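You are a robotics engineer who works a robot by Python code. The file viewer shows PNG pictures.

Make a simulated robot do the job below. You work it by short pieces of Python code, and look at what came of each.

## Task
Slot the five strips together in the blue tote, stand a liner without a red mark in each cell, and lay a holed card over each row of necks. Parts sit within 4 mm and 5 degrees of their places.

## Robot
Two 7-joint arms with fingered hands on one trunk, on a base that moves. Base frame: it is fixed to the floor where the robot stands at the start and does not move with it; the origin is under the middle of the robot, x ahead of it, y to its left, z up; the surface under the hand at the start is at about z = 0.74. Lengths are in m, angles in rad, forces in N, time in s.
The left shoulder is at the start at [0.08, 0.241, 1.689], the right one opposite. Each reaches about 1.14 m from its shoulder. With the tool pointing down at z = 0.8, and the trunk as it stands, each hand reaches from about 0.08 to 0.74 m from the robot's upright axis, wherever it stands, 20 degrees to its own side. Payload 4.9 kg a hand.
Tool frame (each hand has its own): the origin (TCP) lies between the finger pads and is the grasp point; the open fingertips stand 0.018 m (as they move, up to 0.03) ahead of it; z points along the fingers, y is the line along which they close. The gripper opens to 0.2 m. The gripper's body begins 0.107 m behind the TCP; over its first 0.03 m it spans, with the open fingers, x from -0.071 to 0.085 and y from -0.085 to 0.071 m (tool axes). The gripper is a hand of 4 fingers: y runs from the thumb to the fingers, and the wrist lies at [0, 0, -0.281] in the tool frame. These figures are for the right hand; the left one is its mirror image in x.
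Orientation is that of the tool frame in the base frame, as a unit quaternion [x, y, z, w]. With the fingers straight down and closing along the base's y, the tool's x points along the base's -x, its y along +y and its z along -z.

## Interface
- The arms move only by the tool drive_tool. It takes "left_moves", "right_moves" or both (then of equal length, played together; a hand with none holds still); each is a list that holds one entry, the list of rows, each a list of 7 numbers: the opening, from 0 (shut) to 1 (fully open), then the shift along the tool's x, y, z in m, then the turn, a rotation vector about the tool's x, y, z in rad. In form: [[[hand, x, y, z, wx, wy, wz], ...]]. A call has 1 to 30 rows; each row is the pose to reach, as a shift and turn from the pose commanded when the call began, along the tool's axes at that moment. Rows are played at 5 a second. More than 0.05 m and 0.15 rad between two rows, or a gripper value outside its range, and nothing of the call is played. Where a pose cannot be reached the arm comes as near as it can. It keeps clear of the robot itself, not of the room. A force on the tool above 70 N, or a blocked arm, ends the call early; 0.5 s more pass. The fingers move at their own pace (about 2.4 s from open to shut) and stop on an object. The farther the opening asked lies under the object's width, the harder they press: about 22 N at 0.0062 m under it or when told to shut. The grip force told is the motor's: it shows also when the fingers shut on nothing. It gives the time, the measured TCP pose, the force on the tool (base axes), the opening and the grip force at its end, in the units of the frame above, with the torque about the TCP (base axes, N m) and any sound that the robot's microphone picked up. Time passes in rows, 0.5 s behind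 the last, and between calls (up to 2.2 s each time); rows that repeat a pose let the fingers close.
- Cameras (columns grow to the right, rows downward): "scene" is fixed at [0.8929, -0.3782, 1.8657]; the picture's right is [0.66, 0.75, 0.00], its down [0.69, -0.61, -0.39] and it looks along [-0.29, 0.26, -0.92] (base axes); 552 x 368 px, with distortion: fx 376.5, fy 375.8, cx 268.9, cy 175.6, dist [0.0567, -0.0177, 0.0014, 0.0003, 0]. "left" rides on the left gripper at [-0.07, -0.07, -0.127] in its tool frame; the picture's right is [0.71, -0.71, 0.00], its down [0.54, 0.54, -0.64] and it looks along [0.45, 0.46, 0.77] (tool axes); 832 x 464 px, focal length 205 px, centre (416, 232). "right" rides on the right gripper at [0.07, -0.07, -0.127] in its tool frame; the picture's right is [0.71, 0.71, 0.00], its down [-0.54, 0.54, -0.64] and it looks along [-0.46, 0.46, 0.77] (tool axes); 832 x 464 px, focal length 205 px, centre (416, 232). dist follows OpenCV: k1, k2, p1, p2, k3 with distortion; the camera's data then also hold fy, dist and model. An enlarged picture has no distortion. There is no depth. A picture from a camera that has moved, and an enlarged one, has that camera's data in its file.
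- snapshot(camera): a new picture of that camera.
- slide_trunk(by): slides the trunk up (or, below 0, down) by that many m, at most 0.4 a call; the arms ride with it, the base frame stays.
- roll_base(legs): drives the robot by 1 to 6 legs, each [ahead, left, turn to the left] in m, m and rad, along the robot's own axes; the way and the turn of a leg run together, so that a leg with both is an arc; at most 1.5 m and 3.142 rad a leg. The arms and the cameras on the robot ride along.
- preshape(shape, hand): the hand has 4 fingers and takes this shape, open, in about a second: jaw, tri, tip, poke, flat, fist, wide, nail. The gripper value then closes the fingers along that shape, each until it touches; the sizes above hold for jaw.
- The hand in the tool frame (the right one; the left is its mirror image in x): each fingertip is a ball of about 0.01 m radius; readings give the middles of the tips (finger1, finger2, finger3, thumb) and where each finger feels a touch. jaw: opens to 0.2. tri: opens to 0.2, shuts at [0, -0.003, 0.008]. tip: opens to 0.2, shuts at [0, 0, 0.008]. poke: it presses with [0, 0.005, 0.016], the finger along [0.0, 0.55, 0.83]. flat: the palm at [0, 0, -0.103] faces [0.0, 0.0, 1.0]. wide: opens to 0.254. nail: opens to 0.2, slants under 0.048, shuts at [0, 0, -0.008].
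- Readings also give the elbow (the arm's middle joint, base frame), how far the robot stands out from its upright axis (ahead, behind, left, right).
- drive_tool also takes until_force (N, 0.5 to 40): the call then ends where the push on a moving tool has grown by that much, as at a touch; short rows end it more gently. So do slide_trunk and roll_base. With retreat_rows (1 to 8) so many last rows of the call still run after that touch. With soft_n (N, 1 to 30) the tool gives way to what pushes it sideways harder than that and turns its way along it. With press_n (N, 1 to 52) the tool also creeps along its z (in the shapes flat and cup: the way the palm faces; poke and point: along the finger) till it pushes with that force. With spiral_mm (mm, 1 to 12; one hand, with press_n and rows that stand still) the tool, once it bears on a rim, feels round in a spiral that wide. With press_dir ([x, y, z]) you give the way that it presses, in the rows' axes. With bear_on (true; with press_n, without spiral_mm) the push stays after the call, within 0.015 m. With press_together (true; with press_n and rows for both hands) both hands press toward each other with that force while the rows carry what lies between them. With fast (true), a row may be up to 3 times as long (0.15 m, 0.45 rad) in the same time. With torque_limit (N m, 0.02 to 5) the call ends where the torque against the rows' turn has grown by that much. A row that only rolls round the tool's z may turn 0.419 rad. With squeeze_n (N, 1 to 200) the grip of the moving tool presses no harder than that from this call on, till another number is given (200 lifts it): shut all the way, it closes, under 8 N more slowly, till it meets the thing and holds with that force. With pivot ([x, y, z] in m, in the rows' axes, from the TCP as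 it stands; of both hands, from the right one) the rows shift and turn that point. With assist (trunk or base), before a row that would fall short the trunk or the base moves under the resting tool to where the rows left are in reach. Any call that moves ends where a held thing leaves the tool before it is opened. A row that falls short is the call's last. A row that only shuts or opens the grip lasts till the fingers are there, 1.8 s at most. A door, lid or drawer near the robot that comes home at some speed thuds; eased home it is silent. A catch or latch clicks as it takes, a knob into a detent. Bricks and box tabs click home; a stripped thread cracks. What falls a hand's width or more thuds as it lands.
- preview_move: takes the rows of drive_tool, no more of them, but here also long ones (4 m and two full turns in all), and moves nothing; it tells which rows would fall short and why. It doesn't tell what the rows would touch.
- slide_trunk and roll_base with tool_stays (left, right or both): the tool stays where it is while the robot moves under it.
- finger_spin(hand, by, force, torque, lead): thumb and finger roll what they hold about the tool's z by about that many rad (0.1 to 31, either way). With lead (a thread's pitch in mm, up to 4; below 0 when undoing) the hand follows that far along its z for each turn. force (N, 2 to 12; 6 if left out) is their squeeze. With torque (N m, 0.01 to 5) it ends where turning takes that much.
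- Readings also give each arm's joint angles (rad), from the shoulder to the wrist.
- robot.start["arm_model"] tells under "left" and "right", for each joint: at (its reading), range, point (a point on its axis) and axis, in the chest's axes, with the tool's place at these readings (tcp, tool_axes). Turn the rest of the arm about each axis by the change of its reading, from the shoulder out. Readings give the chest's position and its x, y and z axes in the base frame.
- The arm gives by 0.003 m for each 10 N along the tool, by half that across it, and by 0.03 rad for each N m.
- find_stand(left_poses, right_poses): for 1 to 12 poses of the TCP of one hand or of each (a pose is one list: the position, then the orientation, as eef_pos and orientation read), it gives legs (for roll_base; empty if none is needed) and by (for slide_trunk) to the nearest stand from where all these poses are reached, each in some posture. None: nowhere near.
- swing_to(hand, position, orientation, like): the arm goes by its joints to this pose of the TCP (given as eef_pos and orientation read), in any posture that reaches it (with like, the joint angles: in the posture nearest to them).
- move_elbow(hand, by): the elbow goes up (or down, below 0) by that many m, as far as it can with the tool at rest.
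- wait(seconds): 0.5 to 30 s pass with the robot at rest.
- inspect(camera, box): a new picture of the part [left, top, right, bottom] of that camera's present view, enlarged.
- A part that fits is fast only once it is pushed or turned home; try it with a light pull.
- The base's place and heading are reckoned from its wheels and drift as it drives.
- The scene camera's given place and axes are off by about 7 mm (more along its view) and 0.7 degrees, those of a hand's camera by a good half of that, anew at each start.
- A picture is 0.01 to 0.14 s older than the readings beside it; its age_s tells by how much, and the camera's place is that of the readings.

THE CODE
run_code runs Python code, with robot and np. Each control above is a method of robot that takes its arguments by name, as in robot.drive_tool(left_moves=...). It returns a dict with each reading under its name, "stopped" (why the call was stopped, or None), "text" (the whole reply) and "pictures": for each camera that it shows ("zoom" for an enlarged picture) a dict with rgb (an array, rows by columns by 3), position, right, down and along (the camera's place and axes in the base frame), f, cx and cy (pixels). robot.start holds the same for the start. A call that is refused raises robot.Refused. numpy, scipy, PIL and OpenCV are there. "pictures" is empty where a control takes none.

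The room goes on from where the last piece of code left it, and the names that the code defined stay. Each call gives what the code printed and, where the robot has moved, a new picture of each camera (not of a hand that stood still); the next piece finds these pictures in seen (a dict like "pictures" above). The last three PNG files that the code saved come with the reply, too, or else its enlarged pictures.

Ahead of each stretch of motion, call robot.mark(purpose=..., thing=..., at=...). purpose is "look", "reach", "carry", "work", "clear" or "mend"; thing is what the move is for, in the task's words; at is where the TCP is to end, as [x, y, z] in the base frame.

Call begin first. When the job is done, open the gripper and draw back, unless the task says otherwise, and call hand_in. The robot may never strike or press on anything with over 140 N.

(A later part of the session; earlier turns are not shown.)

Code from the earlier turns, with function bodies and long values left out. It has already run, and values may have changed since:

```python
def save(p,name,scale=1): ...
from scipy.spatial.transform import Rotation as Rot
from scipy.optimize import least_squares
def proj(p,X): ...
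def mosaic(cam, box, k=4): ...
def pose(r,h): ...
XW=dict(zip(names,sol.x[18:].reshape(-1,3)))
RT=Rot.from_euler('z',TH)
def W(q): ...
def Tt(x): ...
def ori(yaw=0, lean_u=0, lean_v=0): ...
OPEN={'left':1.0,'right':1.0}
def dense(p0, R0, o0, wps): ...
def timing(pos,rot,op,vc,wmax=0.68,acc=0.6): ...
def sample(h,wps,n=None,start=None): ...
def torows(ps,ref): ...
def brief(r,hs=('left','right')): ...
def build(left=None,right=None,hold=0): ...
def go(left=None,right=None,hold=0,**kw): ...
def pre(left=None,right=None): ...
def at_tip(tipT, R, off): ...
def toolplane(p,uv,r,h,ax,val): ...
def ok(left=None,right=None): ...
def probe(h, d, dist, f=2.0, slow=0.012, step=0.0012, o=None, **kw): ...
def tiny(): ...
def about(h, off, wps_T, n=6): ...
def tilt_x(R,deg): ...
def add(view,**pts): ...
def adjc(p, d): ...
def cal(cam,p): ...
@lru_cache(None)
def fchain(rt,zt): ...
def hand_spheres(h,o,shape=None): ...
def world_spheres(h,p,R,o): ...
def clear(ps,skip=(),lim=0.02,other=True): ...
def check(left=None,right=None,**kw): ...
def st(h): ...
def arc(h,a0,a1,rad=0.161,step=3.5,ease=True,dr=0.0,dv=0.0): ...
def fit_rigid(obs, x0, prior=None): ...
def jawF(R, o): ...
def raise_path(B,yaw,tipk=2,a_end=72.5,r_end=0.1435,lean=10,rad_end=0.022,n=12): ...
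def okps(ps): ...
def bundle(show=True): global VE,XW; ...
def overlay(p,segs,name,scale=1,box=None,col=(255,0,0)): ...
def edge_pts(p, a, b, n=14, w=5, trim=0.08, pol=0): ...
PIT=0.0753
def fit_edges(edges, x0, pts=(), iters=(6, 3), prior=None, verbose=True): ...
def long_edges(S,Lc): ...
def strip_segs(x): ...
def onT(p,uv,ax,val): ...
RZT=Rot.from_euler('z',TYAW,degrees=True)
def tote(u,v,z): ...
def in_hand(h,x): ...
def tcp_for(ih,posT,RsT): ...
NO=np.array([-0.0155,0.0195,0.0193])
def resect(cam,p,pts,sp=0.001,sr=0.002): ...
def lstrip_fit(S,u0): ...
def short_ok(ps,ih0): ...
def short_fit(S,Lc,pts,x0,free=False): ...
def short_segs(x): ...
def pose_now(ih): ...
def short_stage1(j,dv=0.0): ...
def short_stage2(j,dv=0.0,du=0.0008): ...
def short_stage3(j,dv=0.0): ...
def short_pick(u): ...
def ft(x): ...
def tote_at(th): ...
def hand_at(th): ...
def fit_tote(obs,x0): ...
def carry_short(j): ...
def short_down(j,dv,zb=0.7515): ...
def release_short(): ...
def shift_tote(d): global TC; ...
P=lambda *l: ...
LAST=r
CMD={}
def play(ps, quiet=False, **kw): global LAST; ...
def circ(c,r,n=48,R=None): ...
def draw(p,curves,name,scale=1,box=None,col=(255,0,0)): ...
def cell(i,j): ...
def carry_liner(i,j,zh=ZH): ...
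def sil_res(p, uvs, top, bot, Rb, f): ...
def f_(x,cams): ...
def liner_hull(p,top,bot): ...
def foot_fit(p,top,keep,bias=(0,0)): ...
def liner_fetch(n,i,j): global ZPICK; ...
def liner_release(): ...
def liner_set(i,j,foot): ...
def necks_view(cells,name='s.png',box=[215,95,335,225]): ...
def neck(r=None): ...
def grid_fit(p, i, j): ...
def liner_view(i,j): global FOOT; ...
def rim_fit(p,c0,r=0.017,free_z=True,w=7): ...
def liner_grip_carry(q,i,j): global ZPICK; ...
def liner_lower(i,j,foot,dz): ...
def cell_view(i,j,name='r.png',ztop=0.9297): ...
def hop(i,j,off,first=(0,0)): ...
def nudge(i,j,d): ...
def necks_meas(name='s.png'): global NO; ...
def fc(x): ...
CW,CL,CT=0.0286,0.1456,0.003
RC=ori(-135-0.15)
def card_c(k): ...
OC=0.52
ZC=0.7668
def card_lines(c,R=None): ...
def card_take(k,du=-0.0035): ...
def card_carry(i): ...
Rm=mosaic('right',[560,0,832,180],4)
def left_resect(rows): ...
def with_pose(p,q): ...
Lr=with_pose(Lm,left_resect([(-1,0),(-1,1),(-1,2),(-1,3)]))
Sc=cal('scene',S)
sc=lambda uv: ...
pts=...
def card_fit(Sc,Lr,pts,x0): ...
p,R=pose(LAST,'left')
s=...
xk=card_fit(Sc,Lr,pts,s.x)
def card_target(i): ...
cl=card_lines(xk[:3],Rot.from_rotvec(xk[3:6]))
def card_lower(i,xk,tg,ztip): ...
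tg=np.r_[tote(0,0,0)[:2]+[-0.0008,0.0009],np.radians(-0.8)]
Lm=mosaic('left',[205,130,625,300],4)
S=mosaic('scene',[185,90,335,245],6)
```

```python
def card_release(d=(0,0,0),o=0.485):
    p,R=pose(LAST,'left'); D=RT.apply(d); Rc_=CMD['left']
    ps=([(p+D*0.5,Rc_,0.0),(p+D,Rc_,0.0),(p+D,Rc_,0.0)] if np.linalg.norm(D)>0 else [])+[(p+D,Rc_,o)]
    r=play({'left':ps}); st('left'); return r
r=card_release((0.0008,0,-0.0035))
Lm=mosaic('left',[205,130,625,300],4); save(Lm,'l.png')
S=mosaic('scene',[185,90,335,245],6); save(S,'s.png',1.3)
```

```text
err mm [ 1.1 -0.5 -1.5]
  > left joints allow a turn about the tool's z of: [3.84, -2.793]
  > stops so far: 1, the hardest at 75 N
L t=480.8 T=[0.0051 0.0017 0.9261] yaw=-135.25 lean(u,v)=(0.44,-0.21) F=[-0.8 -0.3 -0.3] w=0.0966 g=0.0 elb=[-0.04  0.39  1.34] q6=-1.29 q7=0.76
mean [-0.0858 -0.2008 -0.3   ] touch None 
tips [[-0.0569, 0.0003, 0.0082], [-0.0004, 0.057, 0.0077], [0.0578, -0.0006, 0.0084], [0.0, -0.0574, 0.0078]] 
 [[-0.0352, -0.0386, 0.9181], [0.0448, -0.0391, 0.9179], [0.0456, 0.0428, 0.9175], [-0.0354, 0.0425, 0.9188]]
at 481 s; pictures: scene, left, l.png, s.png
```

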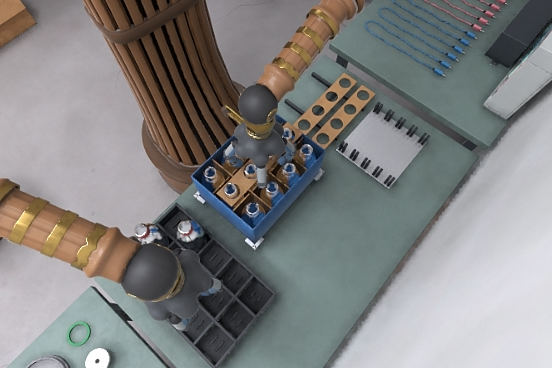

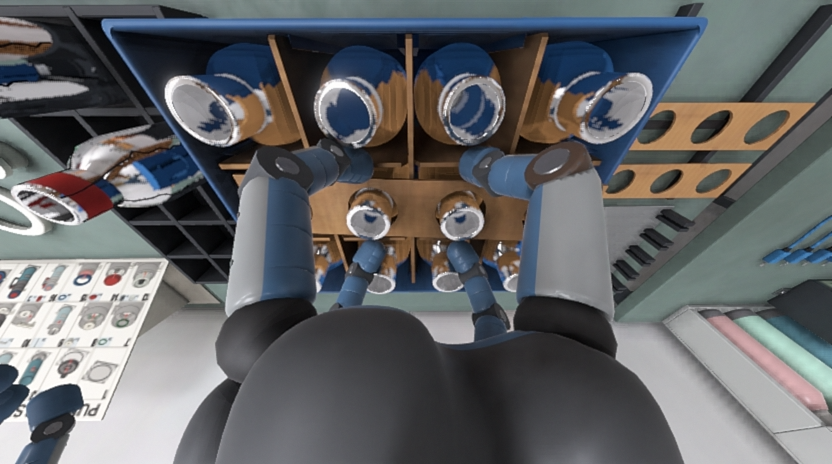

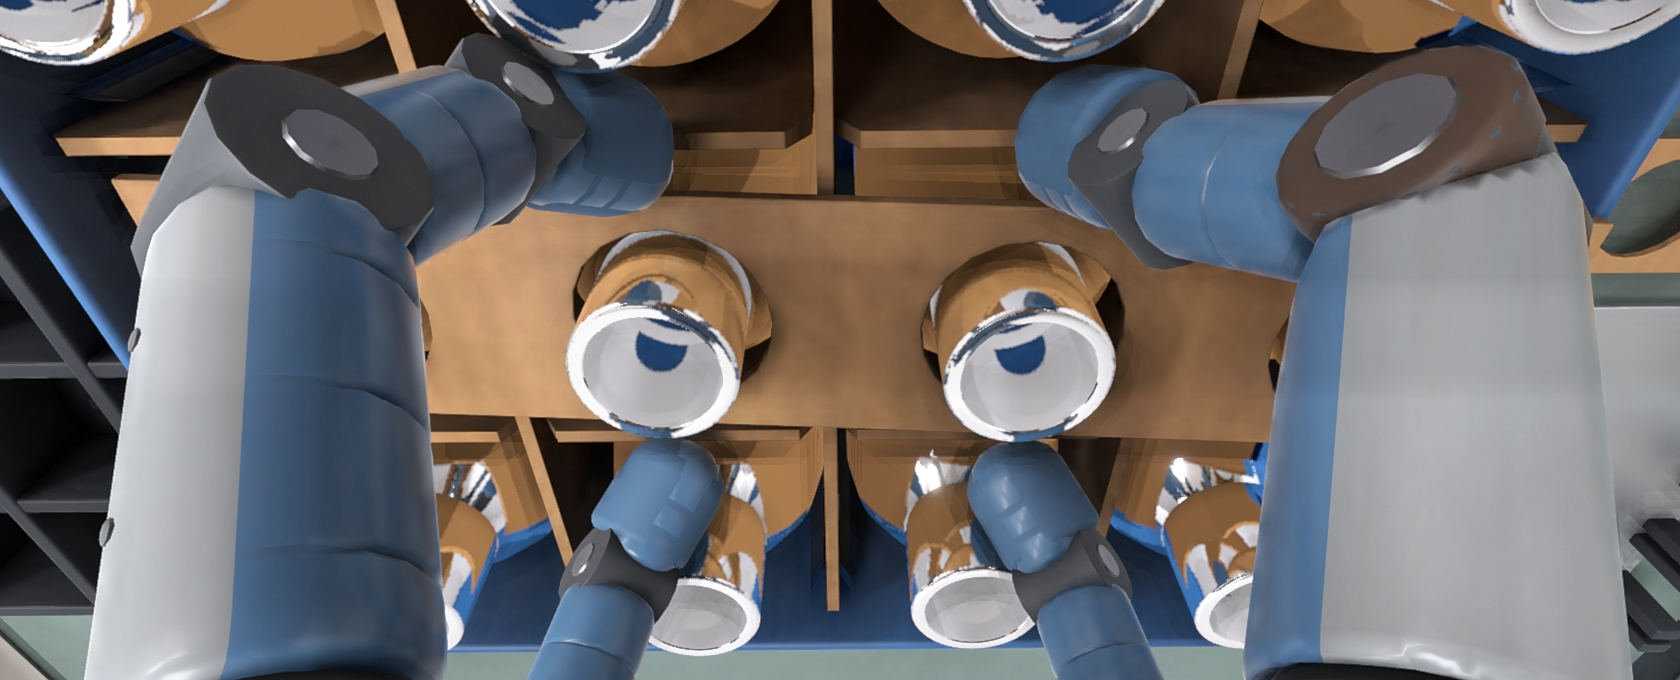

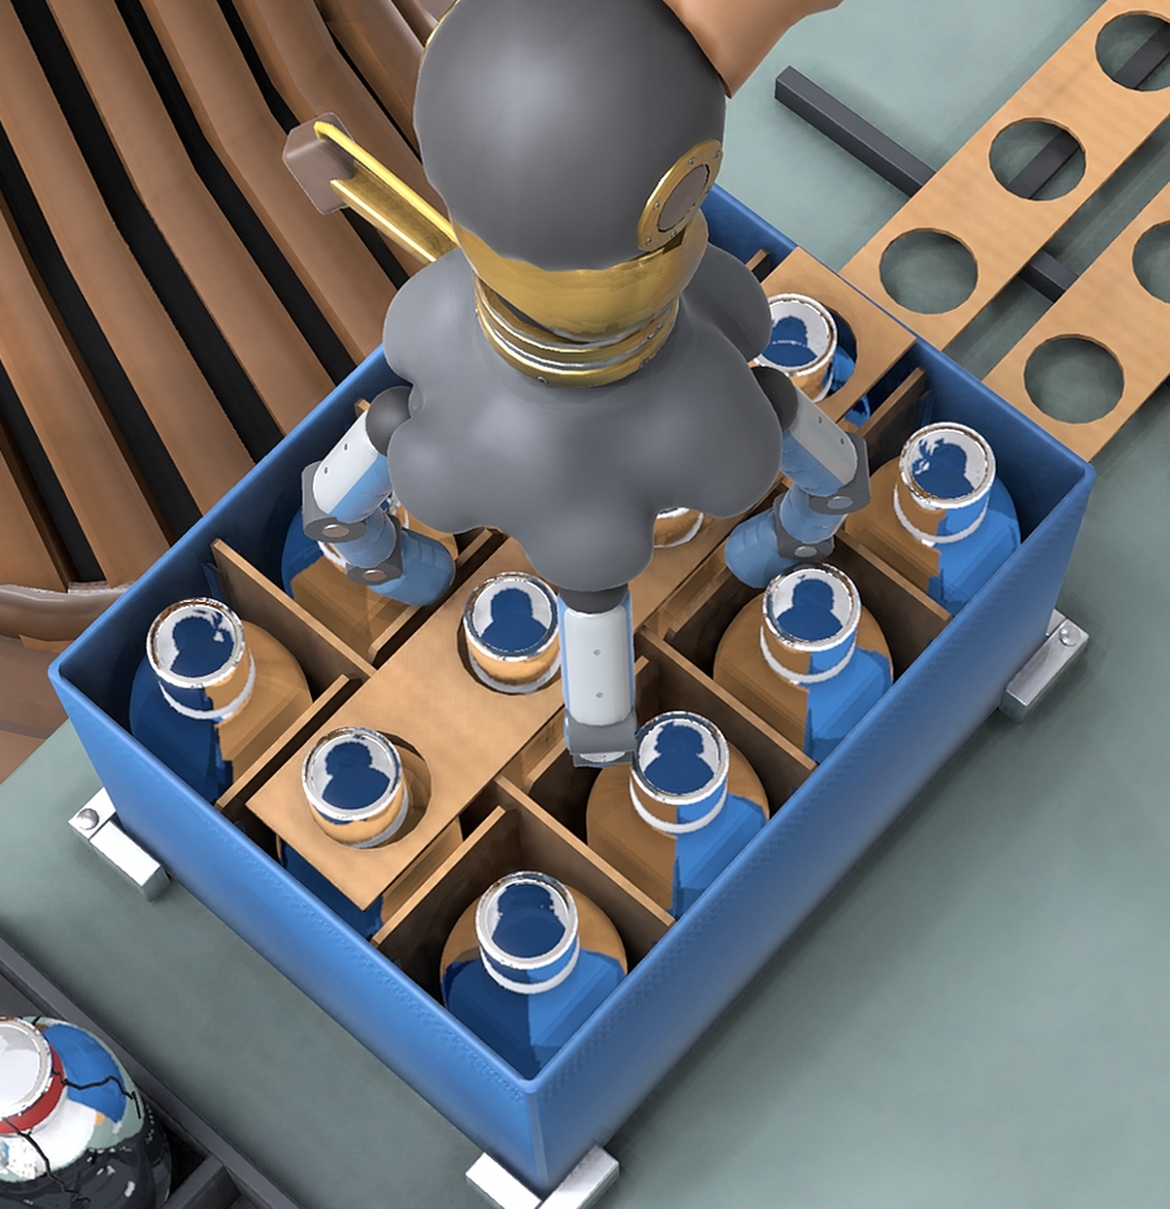

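```python
Z=mosaic('scene',[272,108,312,148],6); save(Z,'z.png',4)
Sc=cal('scene',S)
pts=[(Sc,sc((246,803)),(-CW,-CL,0)),(Sc,sc((364,906)),(CW,-CL,0)),(Sc,sc((801,246)),(-CW,CL,0)),(Sc,sc((917,338)),(CW,CL,0))]
Lr=with_pose(Lm,left_resect([(-1,0),(-1,1),(-1,2),(-1,3)]))
pts+=[(Lr,np.array([112,179]),(-CW,-CL,0))]
s=least_squares(lambda x:np.concatenate([proj(c,W(x[:3]+Rot.from_rotvec(x[3:]).apply(l)))[0]-uv for c,uv,l in pts]),np.r_[0.003,0,0.912,0,0,0],x_scale='jac'); print(s.x[:3],np.degrees(s.x[3:]),s.fun.round(1))
xk2=card_fit(Sc,Lr,pts,s.x); Rk=Rot.from_rotvec(xk2[3:6])
for l in [(-CW,-CL,0),(CW,-CL,0),(-CW,CL,0),(CW,CL,0)]: print(np.round(xk2[:3]+Rk.apply(l),4))
print('wall',tote(0,0.1496,0),tote(0,-0.1496,0))
cl=card_lines(xk2[:3],Rk); draw(Lr,cl,'l.png')
Z2=mosaic('left',[570,130,680,230],6); save(Z2,'z2.png',1.5)
```

```text
rim (-1, 0) [ 0.8 -2. ] 45
  rim (-1, 1) [ 1.3 -1. ] 70
  rim (-1, 2) [ 1.  -0.3] 76
  rim (-1, 3) [ 1.3 -0.3] 53
resect [ 0.0002 -0.0013  0.0002  0.0002  0.0041  0.0002] 2.0
[0.0036 0.0046 0.9115] [ 2.3926 -0.7394 -1.3618] [ 0.4 -1.  -0.3  1.  -0.5  0.5  0.4 -0.5  0.   0. ]
res [(6, -1.1, 0.1), (8, 0.3, 0.1), (6, 1.6, 1.1), (6, 0.3, 0.2), (5, -0.1, 0.8), (5, 0.1, 0.2), (6, -0.1, 0.4), (2, -0.1, 0.2), (2, 0.3, 1.0), (2, -1.0, 0.7), (2, -1.0, 0.1), (2, -1.0, 0.8)]
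sd [0.1847 0.3042 0.2898] [0.1503 0.276  0.1139] []
pose [0.0033 0.0041 0.9118] [ 2.62 -0.64 -1.22] []
[-0.0284 -0.1407  0.9048]
[ 0.0288 -0.142   0.9054]
[-0.0222  0.1501  0.9182]
[0.0349 0.1489 0.9188]
wall [0.0042 0.1495 0.    ] [ 0.0028 -0.1497  0.    ]
at 481 s; pictures: z.png, l.png, z2.png
```

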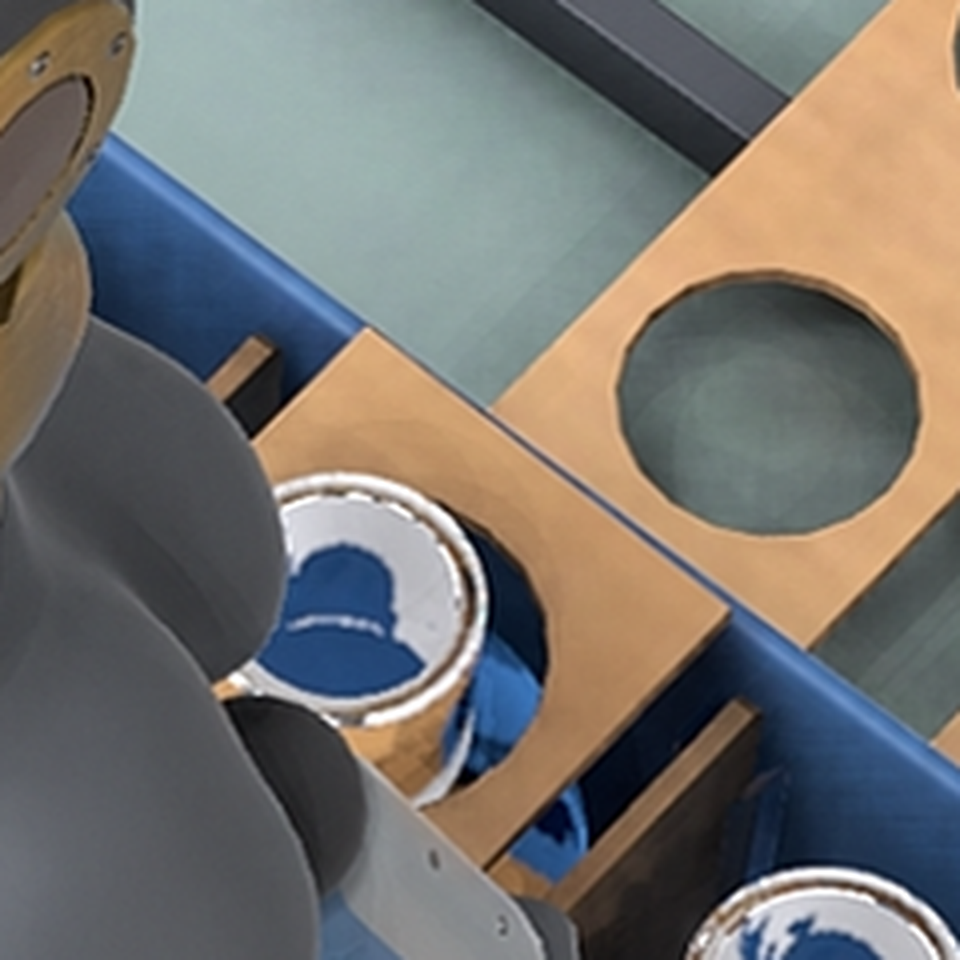

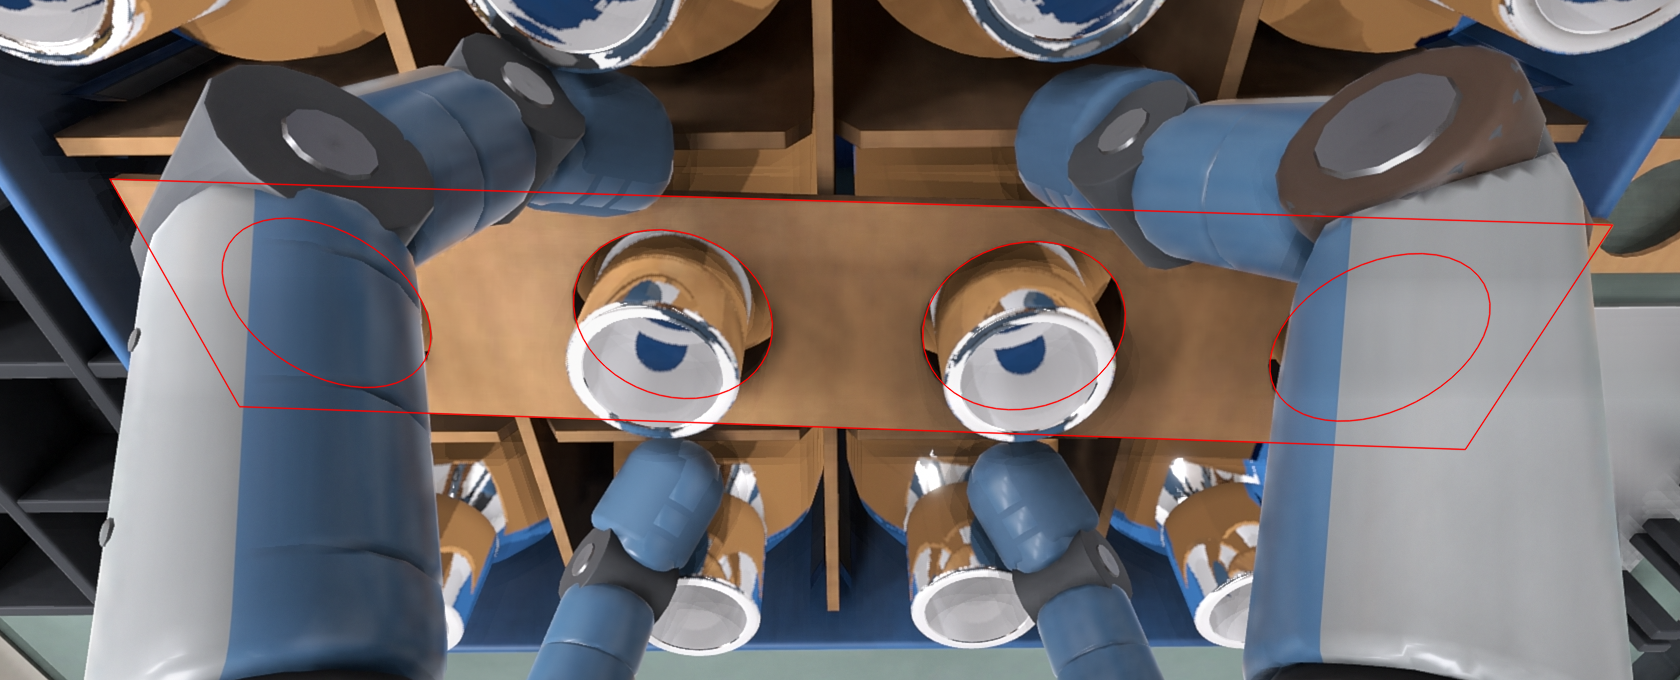

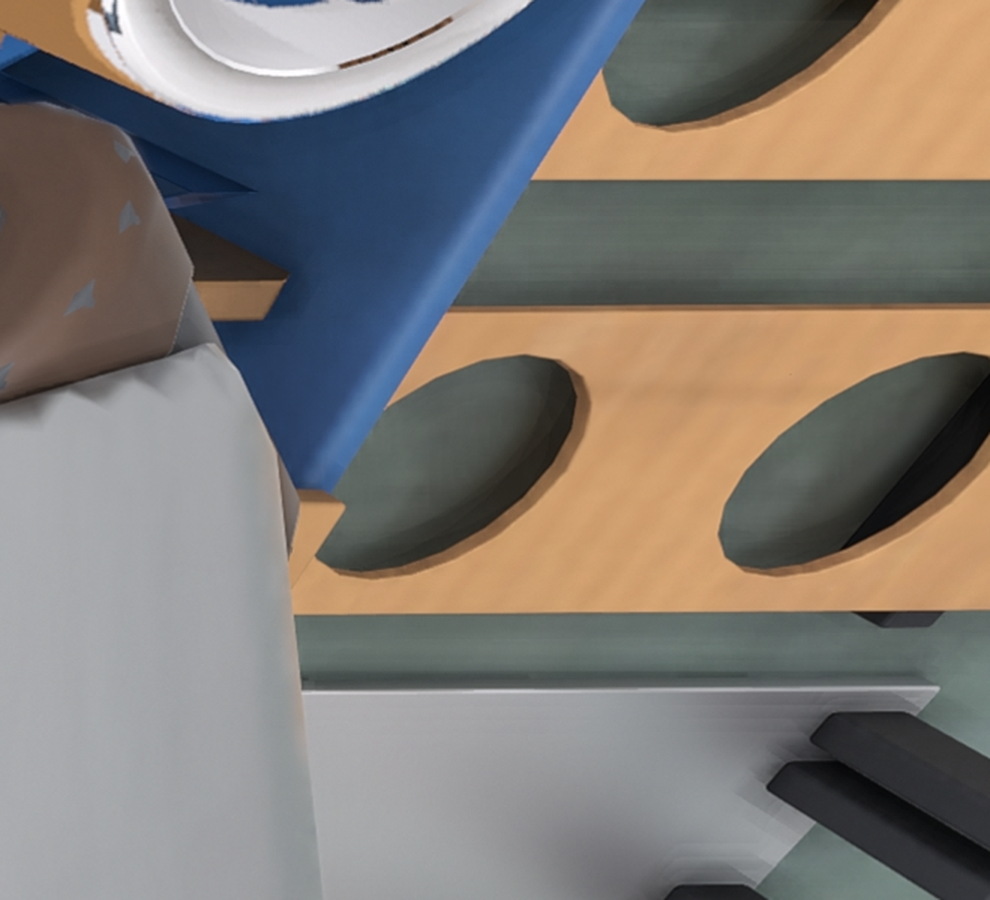

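```python
p,R=pose(LAST,'left'); Rc_=CMD['left']; P=lambda *d: p+RT.apply(d)
robot.mark(purpose='mend',thing='holed card',at=P(-0.0015,-0.005,0).tolist())
ps=[(P(-0.0012,-0.001,0),Rc_,0.44),(P(-0.0015,-0.0015,0),Rc_,0.40),(P(-0.0015,-0.0015,0),Rc_,0.40),(P(-0.0015,-0.003,0),Rc_,0.40),(P(-0.0015,-0.0045,0),Rc_,0.40)]
r=play({'left':ps}); st('left')
def card_meas(uvS,z0=0.909,Lpts=()):
    global Sc
    pts=[(Sc,sc(uv),l) for uv,l in zip(uvS,[(-CW,-CL,0),(CW,-CL,0),(-CW,CL,0),(CW,CL,0)])]
    s=least_squares(lambda x:np.concatenate([proj(c,W(x[:3]+Rot.from_rotvec(x[3:]).apply(l)))[0]-uv for c,uv,l in pts]),np.r_[0.003,0,z0,0,0,0],x_scale='jac'); print(s.x[:3],np.degrees(s.x[3:]),s.fun.round(1))
Lm=mosaic('left',[205,130,625,300],4); save(Lm,'l.png')
S=mosaic('scene',[185,90,335,245],6); save(S,'s.png',1.3)
```

```text
err mm [-0.8 -0.1  0.3]
  > left joints allow a turn about the tool's z of: [3.84, -2.793]
  > stops so far: 1, the hardest at 75 N
L t=482.7 T=[ 0.0027 -0.003   0.9264] yaw=-135.25 lean(u,v)=(0.44,-0.21) F=[-1.6  0.7  1.1] w=0.0804 g=0.1 elb=[-0.04  0.39  1.34] q6=-1.29 q7=0.77
mean None touch None 
tips [[-0.0498, -0.0004, 0.0087], [0.0002, 0.0505, 0.0081], [0.0491, -0.0003, 0.0077], [0.0, -0.0504, 0.0081]] 
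 [[-0.033, -0.0377, 0.9178], [0.0384, -0.0387, 0.9179], [0.0373, 0.0318, 0.9186], [-0.0328, 0.0329, 0.9187]]
at 483 s; pictures: scene, left, l.png, s.png
```

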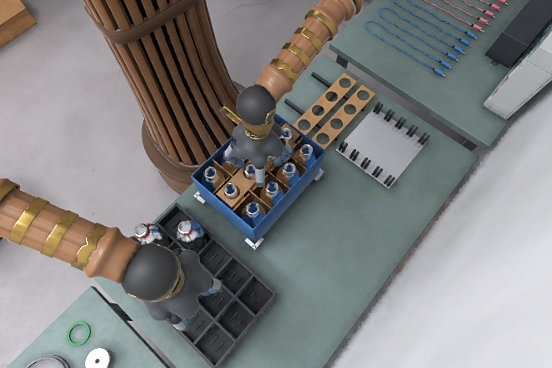

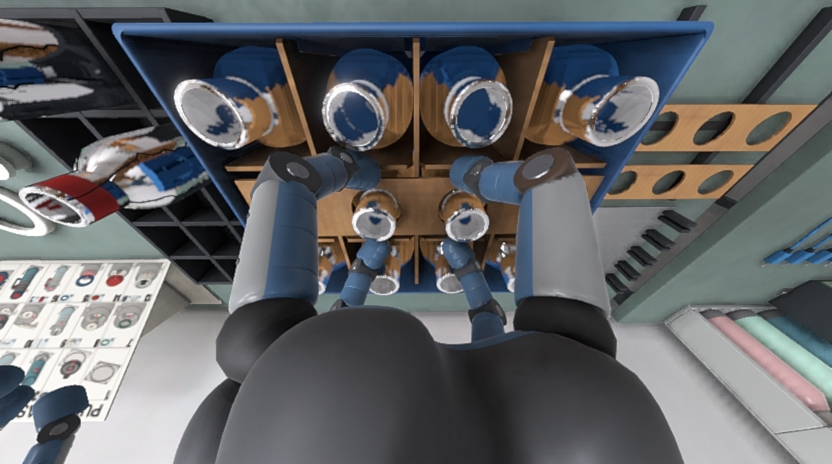

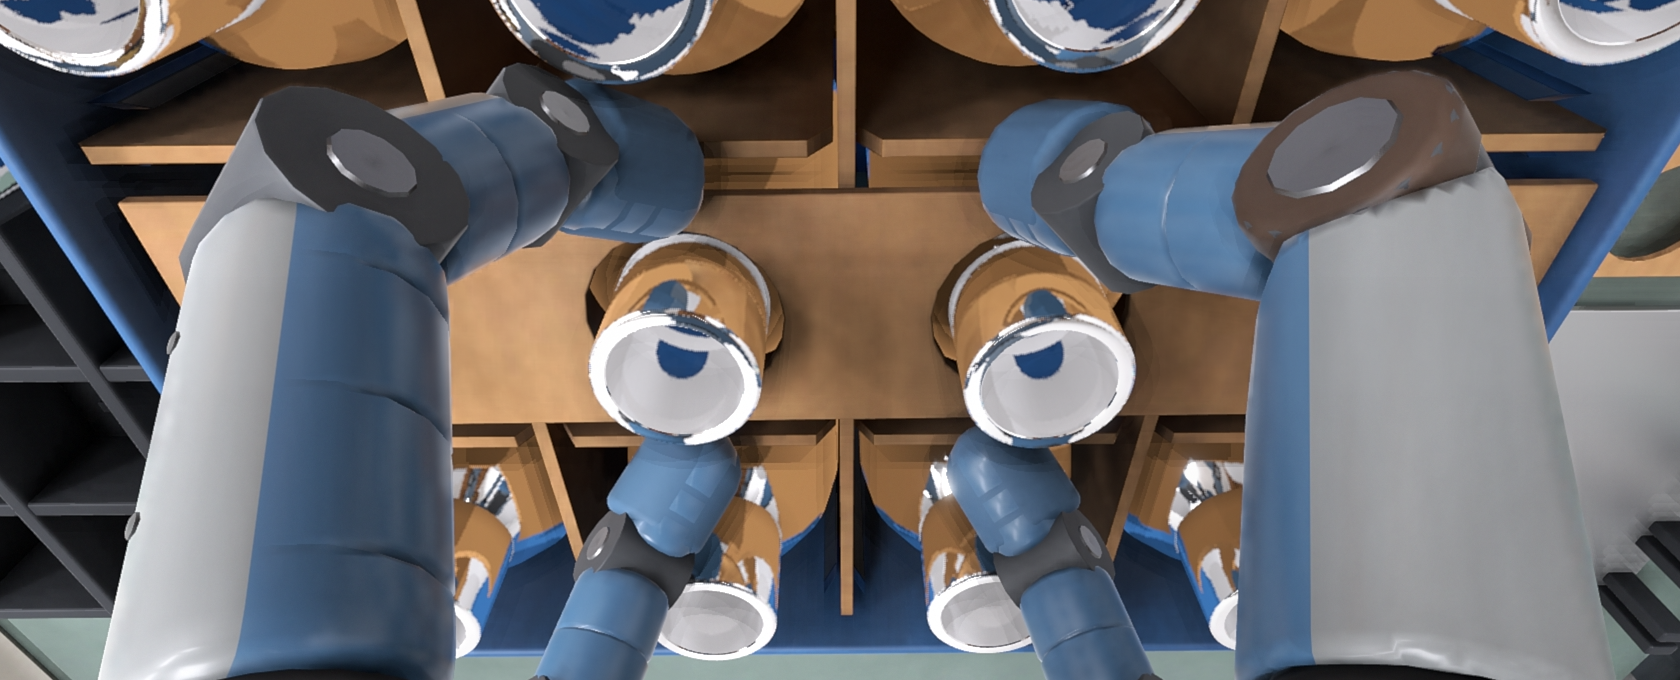

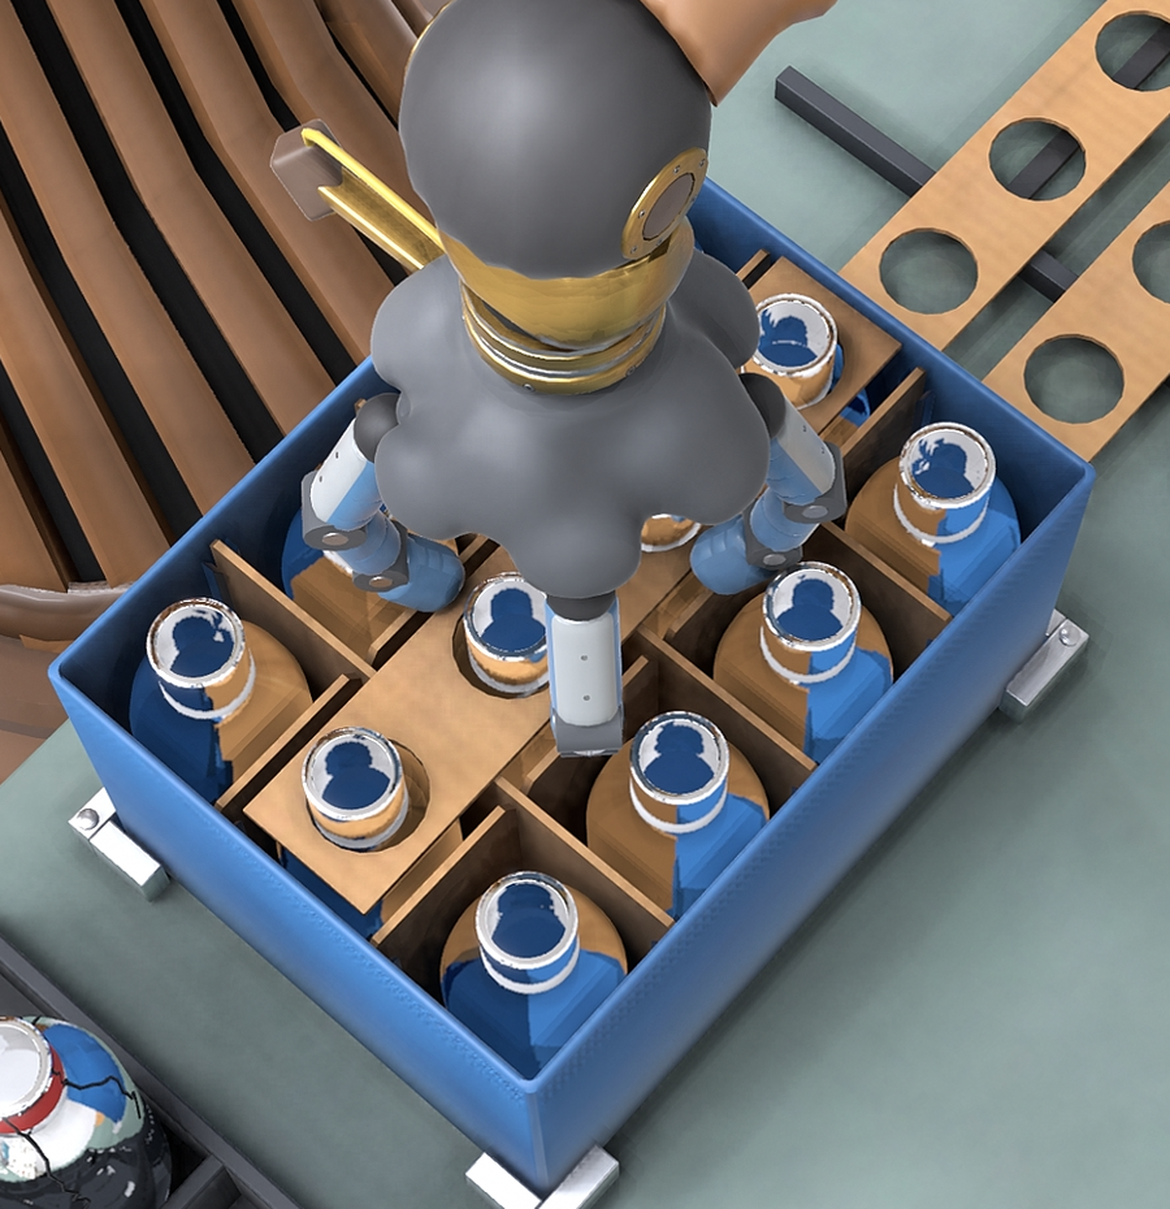

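```python
def to_card(k,du=-0.0035):
    p,R=pose(LAST,'left'); g=W(np.r_[card_c(k)[:2]+[du,0],ZC]); o0=OPEN['left']; m=W(np.r_[card_c(k)[0]+du,0.31,0.975])
    wp=[dict(p=p+[0,0,0.02],v=0.06),dict(p=np.r_[p[:2],0.98],b=0.015,v=0.15),dict(p=m,R=RC,b=0.04),dict(p=g+[0,0,0.09],b=0.04),dict(p=g+[0,0,0.022],v=0.1)]
    ps=build(wp)['left']; ps=[(a_,b_,o0 if n_<4 else OC) for n_,(a_,b_,c_) in enumerate(ps)]
    clear({'left':ps[3:]})
    if not ok(wp): return False
    robot.mark(purpose='reach',thing='holed card',at=g.tolist())
    r=play({'left':ps}); st('left')
    Lm=mosaic('left',[250,100,590,300],4); draw(cal('left',Lm),card_lines(card_c(k))+(card_lines(card_c(k+1)) if k<2 else []),'l.png')
    return not r['stopped']
print(to_card(1))
def card_scene(i,name='s.png'):
    S=mosaic('scene',[185,90,335,245],6); Sc=cal('scene',S); out={}; cl=[]
    for i_ in i:
        E_=[(Sc,(-CW,-CL,0),(CW,-CL,0),6),(Sc,(-CW,-CL,0),(-CW,CL,0),24),(Sc,(CW,-CL,-CT),(CW,CL,-CT),24),(Sc,(-CW,CL,0),(CW,CL,0),6)]
        x=fit_edges(E_,np.r_[tote(i_*PIT,0,0.9088),0,0,RZT.as_rotvec()[2]],iters=(8,4,3),prior=lambda x:np.r_[(x[2]-0.9088)*3000,x[3]*500,x[4]*300],verbose=False)
        print(i_,'off mm',np.round((x[:3]-tote(i_*PIT,0,0.9088))*1000,1),'deg',np.degrees(x[3:6]).round(2)); out[i_]=x; cl+=card_lines(x[:3],Rot.from_rotvec(x[3:6]))
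    draw(Sc,cl,name,scale=1.4); return out
card_scene([0])
```

```text
14 rows; near: {}
   err mm [-0.3  0.7 -0.3]
  > left joints allow a turn about the tool's z of: [3.665, -3.316]
  > stops so far: 1, the hardest at 75 N
L t=487.0 T=[-0.0299  0.3684  0.7885] yaw=-135.25 lean(u,v)=(0.22,0.07) F=[ 0.2  0.1 -0.2] w=0.1035 g=0.1 elb=[-0.16  0.67  1.33] q6=-0.96 q7=0.48
mean None touch None 
tips [[-0.0615, 0.0, 0.0076], [0.0008, 0.0613, 0.0083], [0.0611, 0.0004, 0.0085], [0.0, -0.0617, 0.0083]] 
 [[-0.0736, 0.3251, 0.7811], [0.0138, 0.3255, 0.7801], [0.0138, 0.4112, 0.7798], [-0.0733, 0.4123, 0.7803]]
True
0 off mm [-1.9  1.9 -0. ] deg [ 0.07 -0.52  0.18]
at 487 s; pictures: scene, left, l.png, s.png
```

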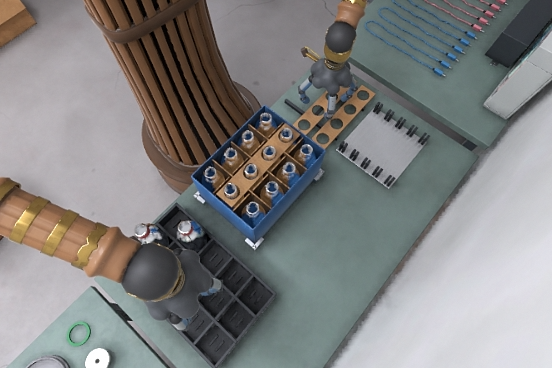

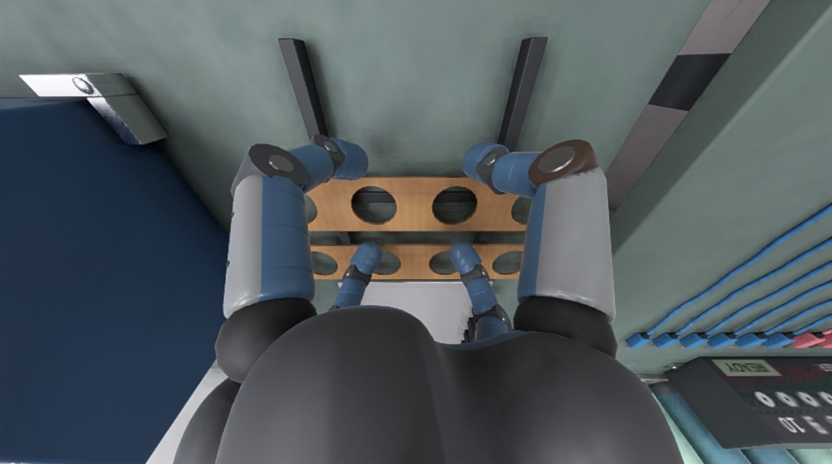

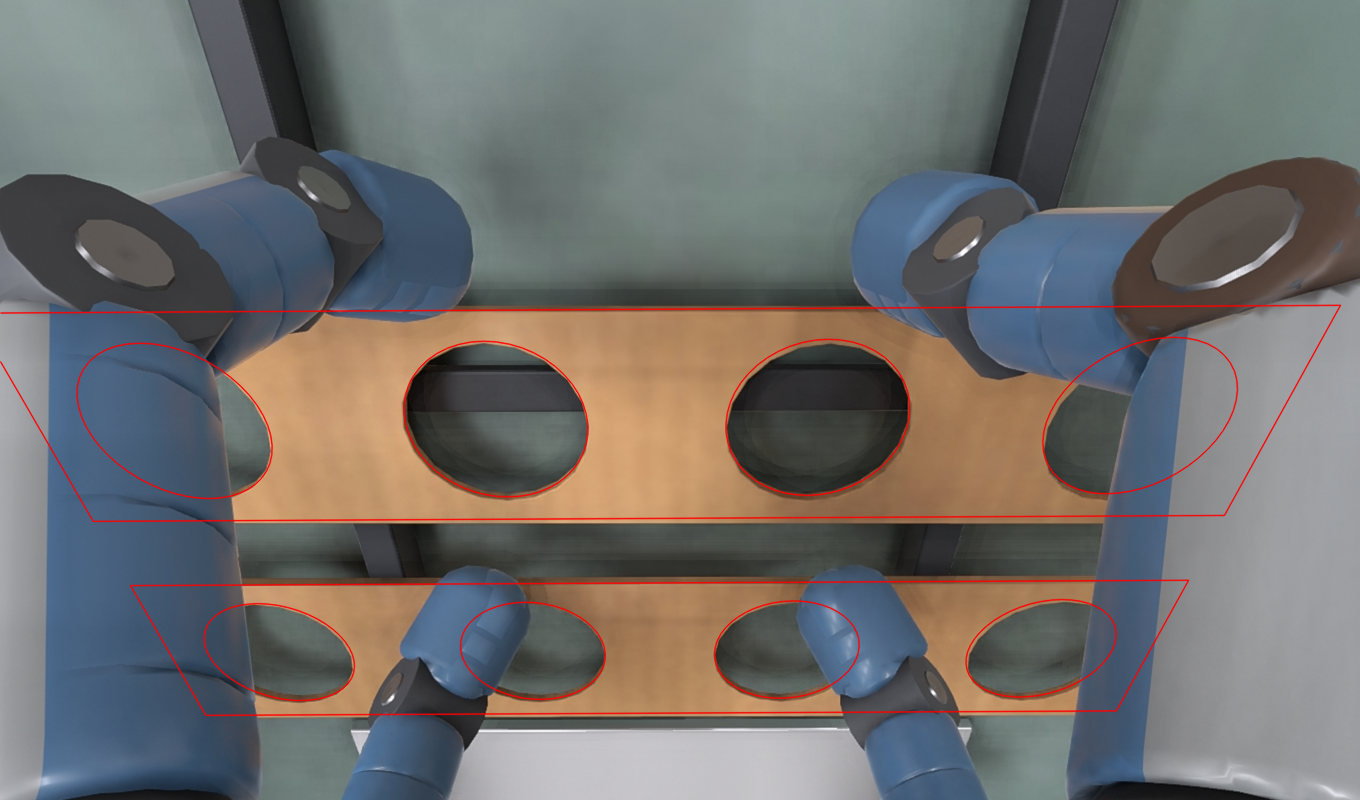

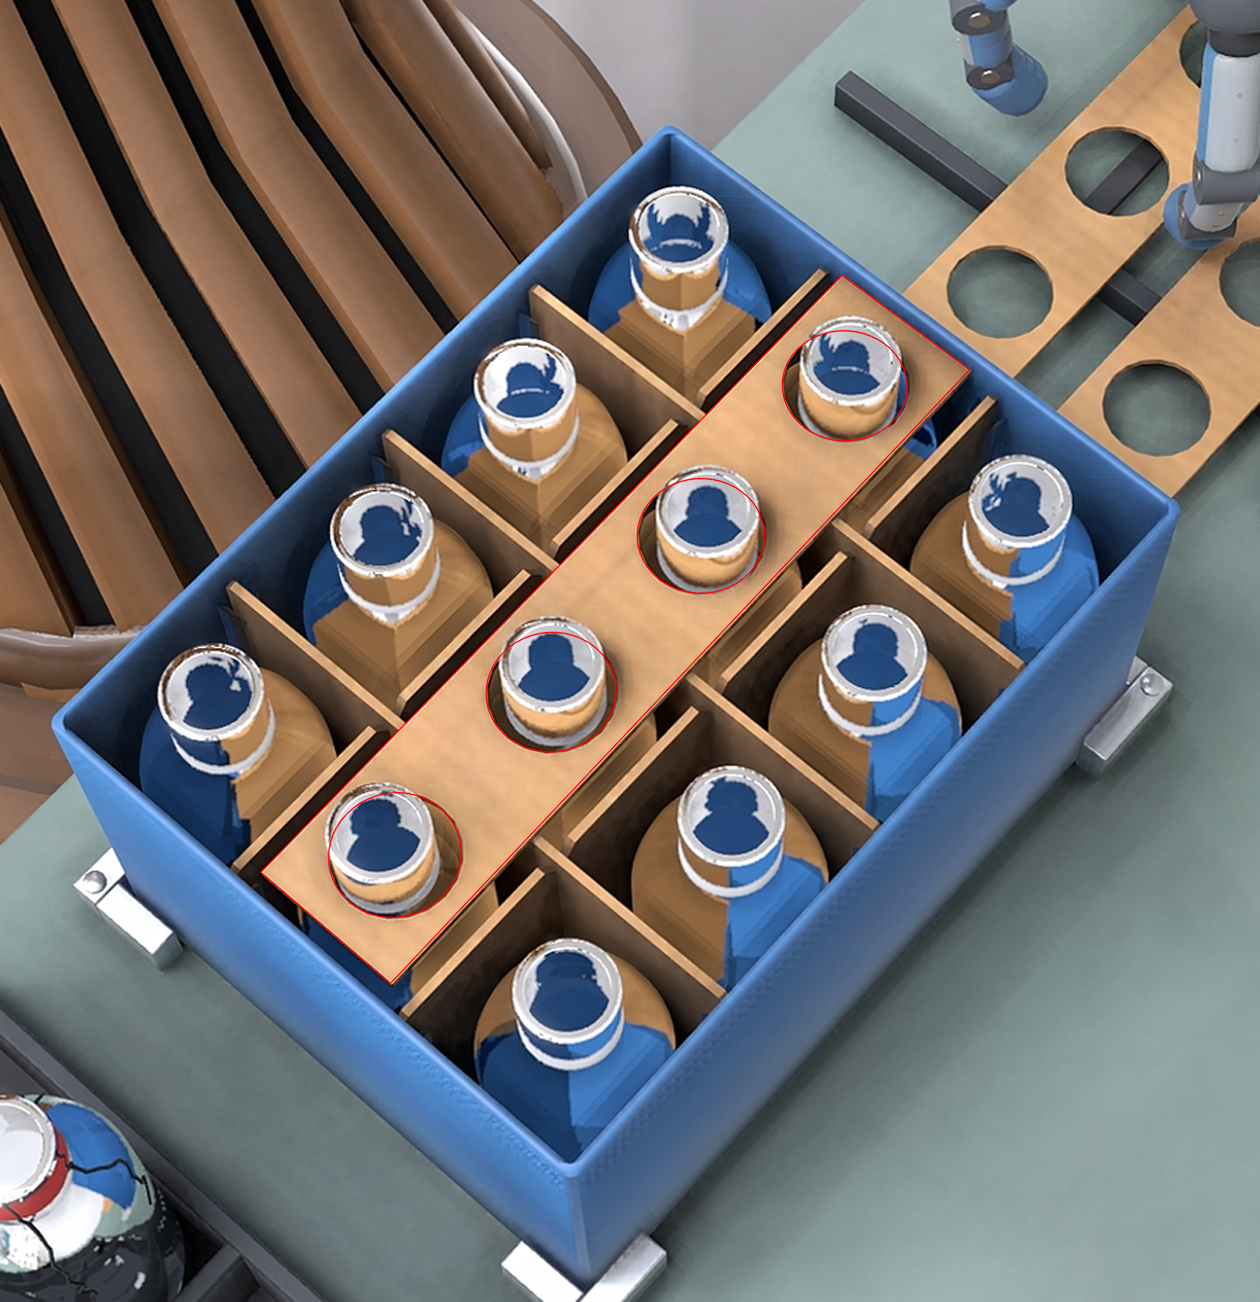

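```python
ZC=0.7675
if card_take(1):
    print(card_carry(-1))
    Lm=mosaic('left',[205,130,625,300],4); save(Lm,'l.png')
    S=mosaic('scene',[175,80,325,235],6); save(S,'s.png',1.3)
```

```text
err mm [ 0.2 -0.9  0.4]
  > left joints allow a turn about the tool's z of: [3.665, -3.316]
  > stops so far: 1, the hardest at 75 N
L t=488.7 T=[-0.0294  0.3668  0.7679] yaw=-135.25 lean(u,v)=(0.22,0.07) F=[ 0.2 -0.3 -0.8] w=0.1035 g=0.2 elb=[-0.16  0.66  1.32] q6=-0.93 q7=0.46
   err mm [-0.1 -0.2 -0.2]
  > left joints allow a turn about the tool's z of: [3.665, -3.316]
  > stops so far: 1, the hardest at 75 N
L t=490.7 T=[-0.0295  0.3666  0.7677] yaw=-135.25 lean(u,v)=(0.22,0.07) F=[-0.1 -0.1 -0.2] w=0.0837 g=4.9 elb=[-0.16  0.66  1.32] q6=-0.93 q7=0.46
mean [ 0.1624 -0.0709  0.04  ] touch [[-0.0447, 0.0055, 0.0065], [-0.0045, 0.046, 0.0082], [0.0464, -0.0031, 0.008], [0.0066, -0.0448, 0.0069]] 
tips [[-0.0502, -0.0004, 0.0071], [0.0011, 0.0501, 0.0071], [0.0507, 0.001, 0.008], [0.0, -0.0504, 0.0064]] 
 [[-0.0654, 0.3315, 0.7608], [0.0065, 0.3318, 0.7605], [0.0072, 0.4016, 0.7595], [-0.065, 0.4024, 0.7614]]
19 rows; near: {('left', 'table'): (0.0184, 'tip0', 0), ('left', 'necks'): (0.0057, 'tip0', 18)}
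reach True
   err mm [ 0.4 -0.6 -0.5]
  > left joints allow a turn about the tool's z of: [4.189, -2.618]
  > stops so far: 1, the hardest at 75 N
L t=494.9 T=[-0.0714 -0.0004  0.9545] yaw=-135.25 lean(u,v)=(0.11,0.04) F=[-0.1 -0.2  0.7] w=0.0842 g=5.2 elb=[-0.05  0.4   1.33] q6=-1.40 q7=0.94
mean None touch [[-0.0456, 0.0049, 0.0082], [-0.0036, 0.0456, 0.0076], [0.0461, -0.0039, 0.0083], [0.0046, -0.0447, 0.0087]] 
tips [[-0.0502, -0.0004, 0.0071], [0.0004, 0.0504, 0.0069], [0.0502, -0.0007, 0.0086], [0.0, -0.0504, 0.0064]] 
 [[-0.1074, -0.0354, 0.9475], [-0.0357, -0.0359, 0.9476], [-0.0363, 0.0355, 0.9458], [-0.1069, 0.0354, 0.9481]]
True
at 495 s; pictures: scene, left, l.png, s.png
```

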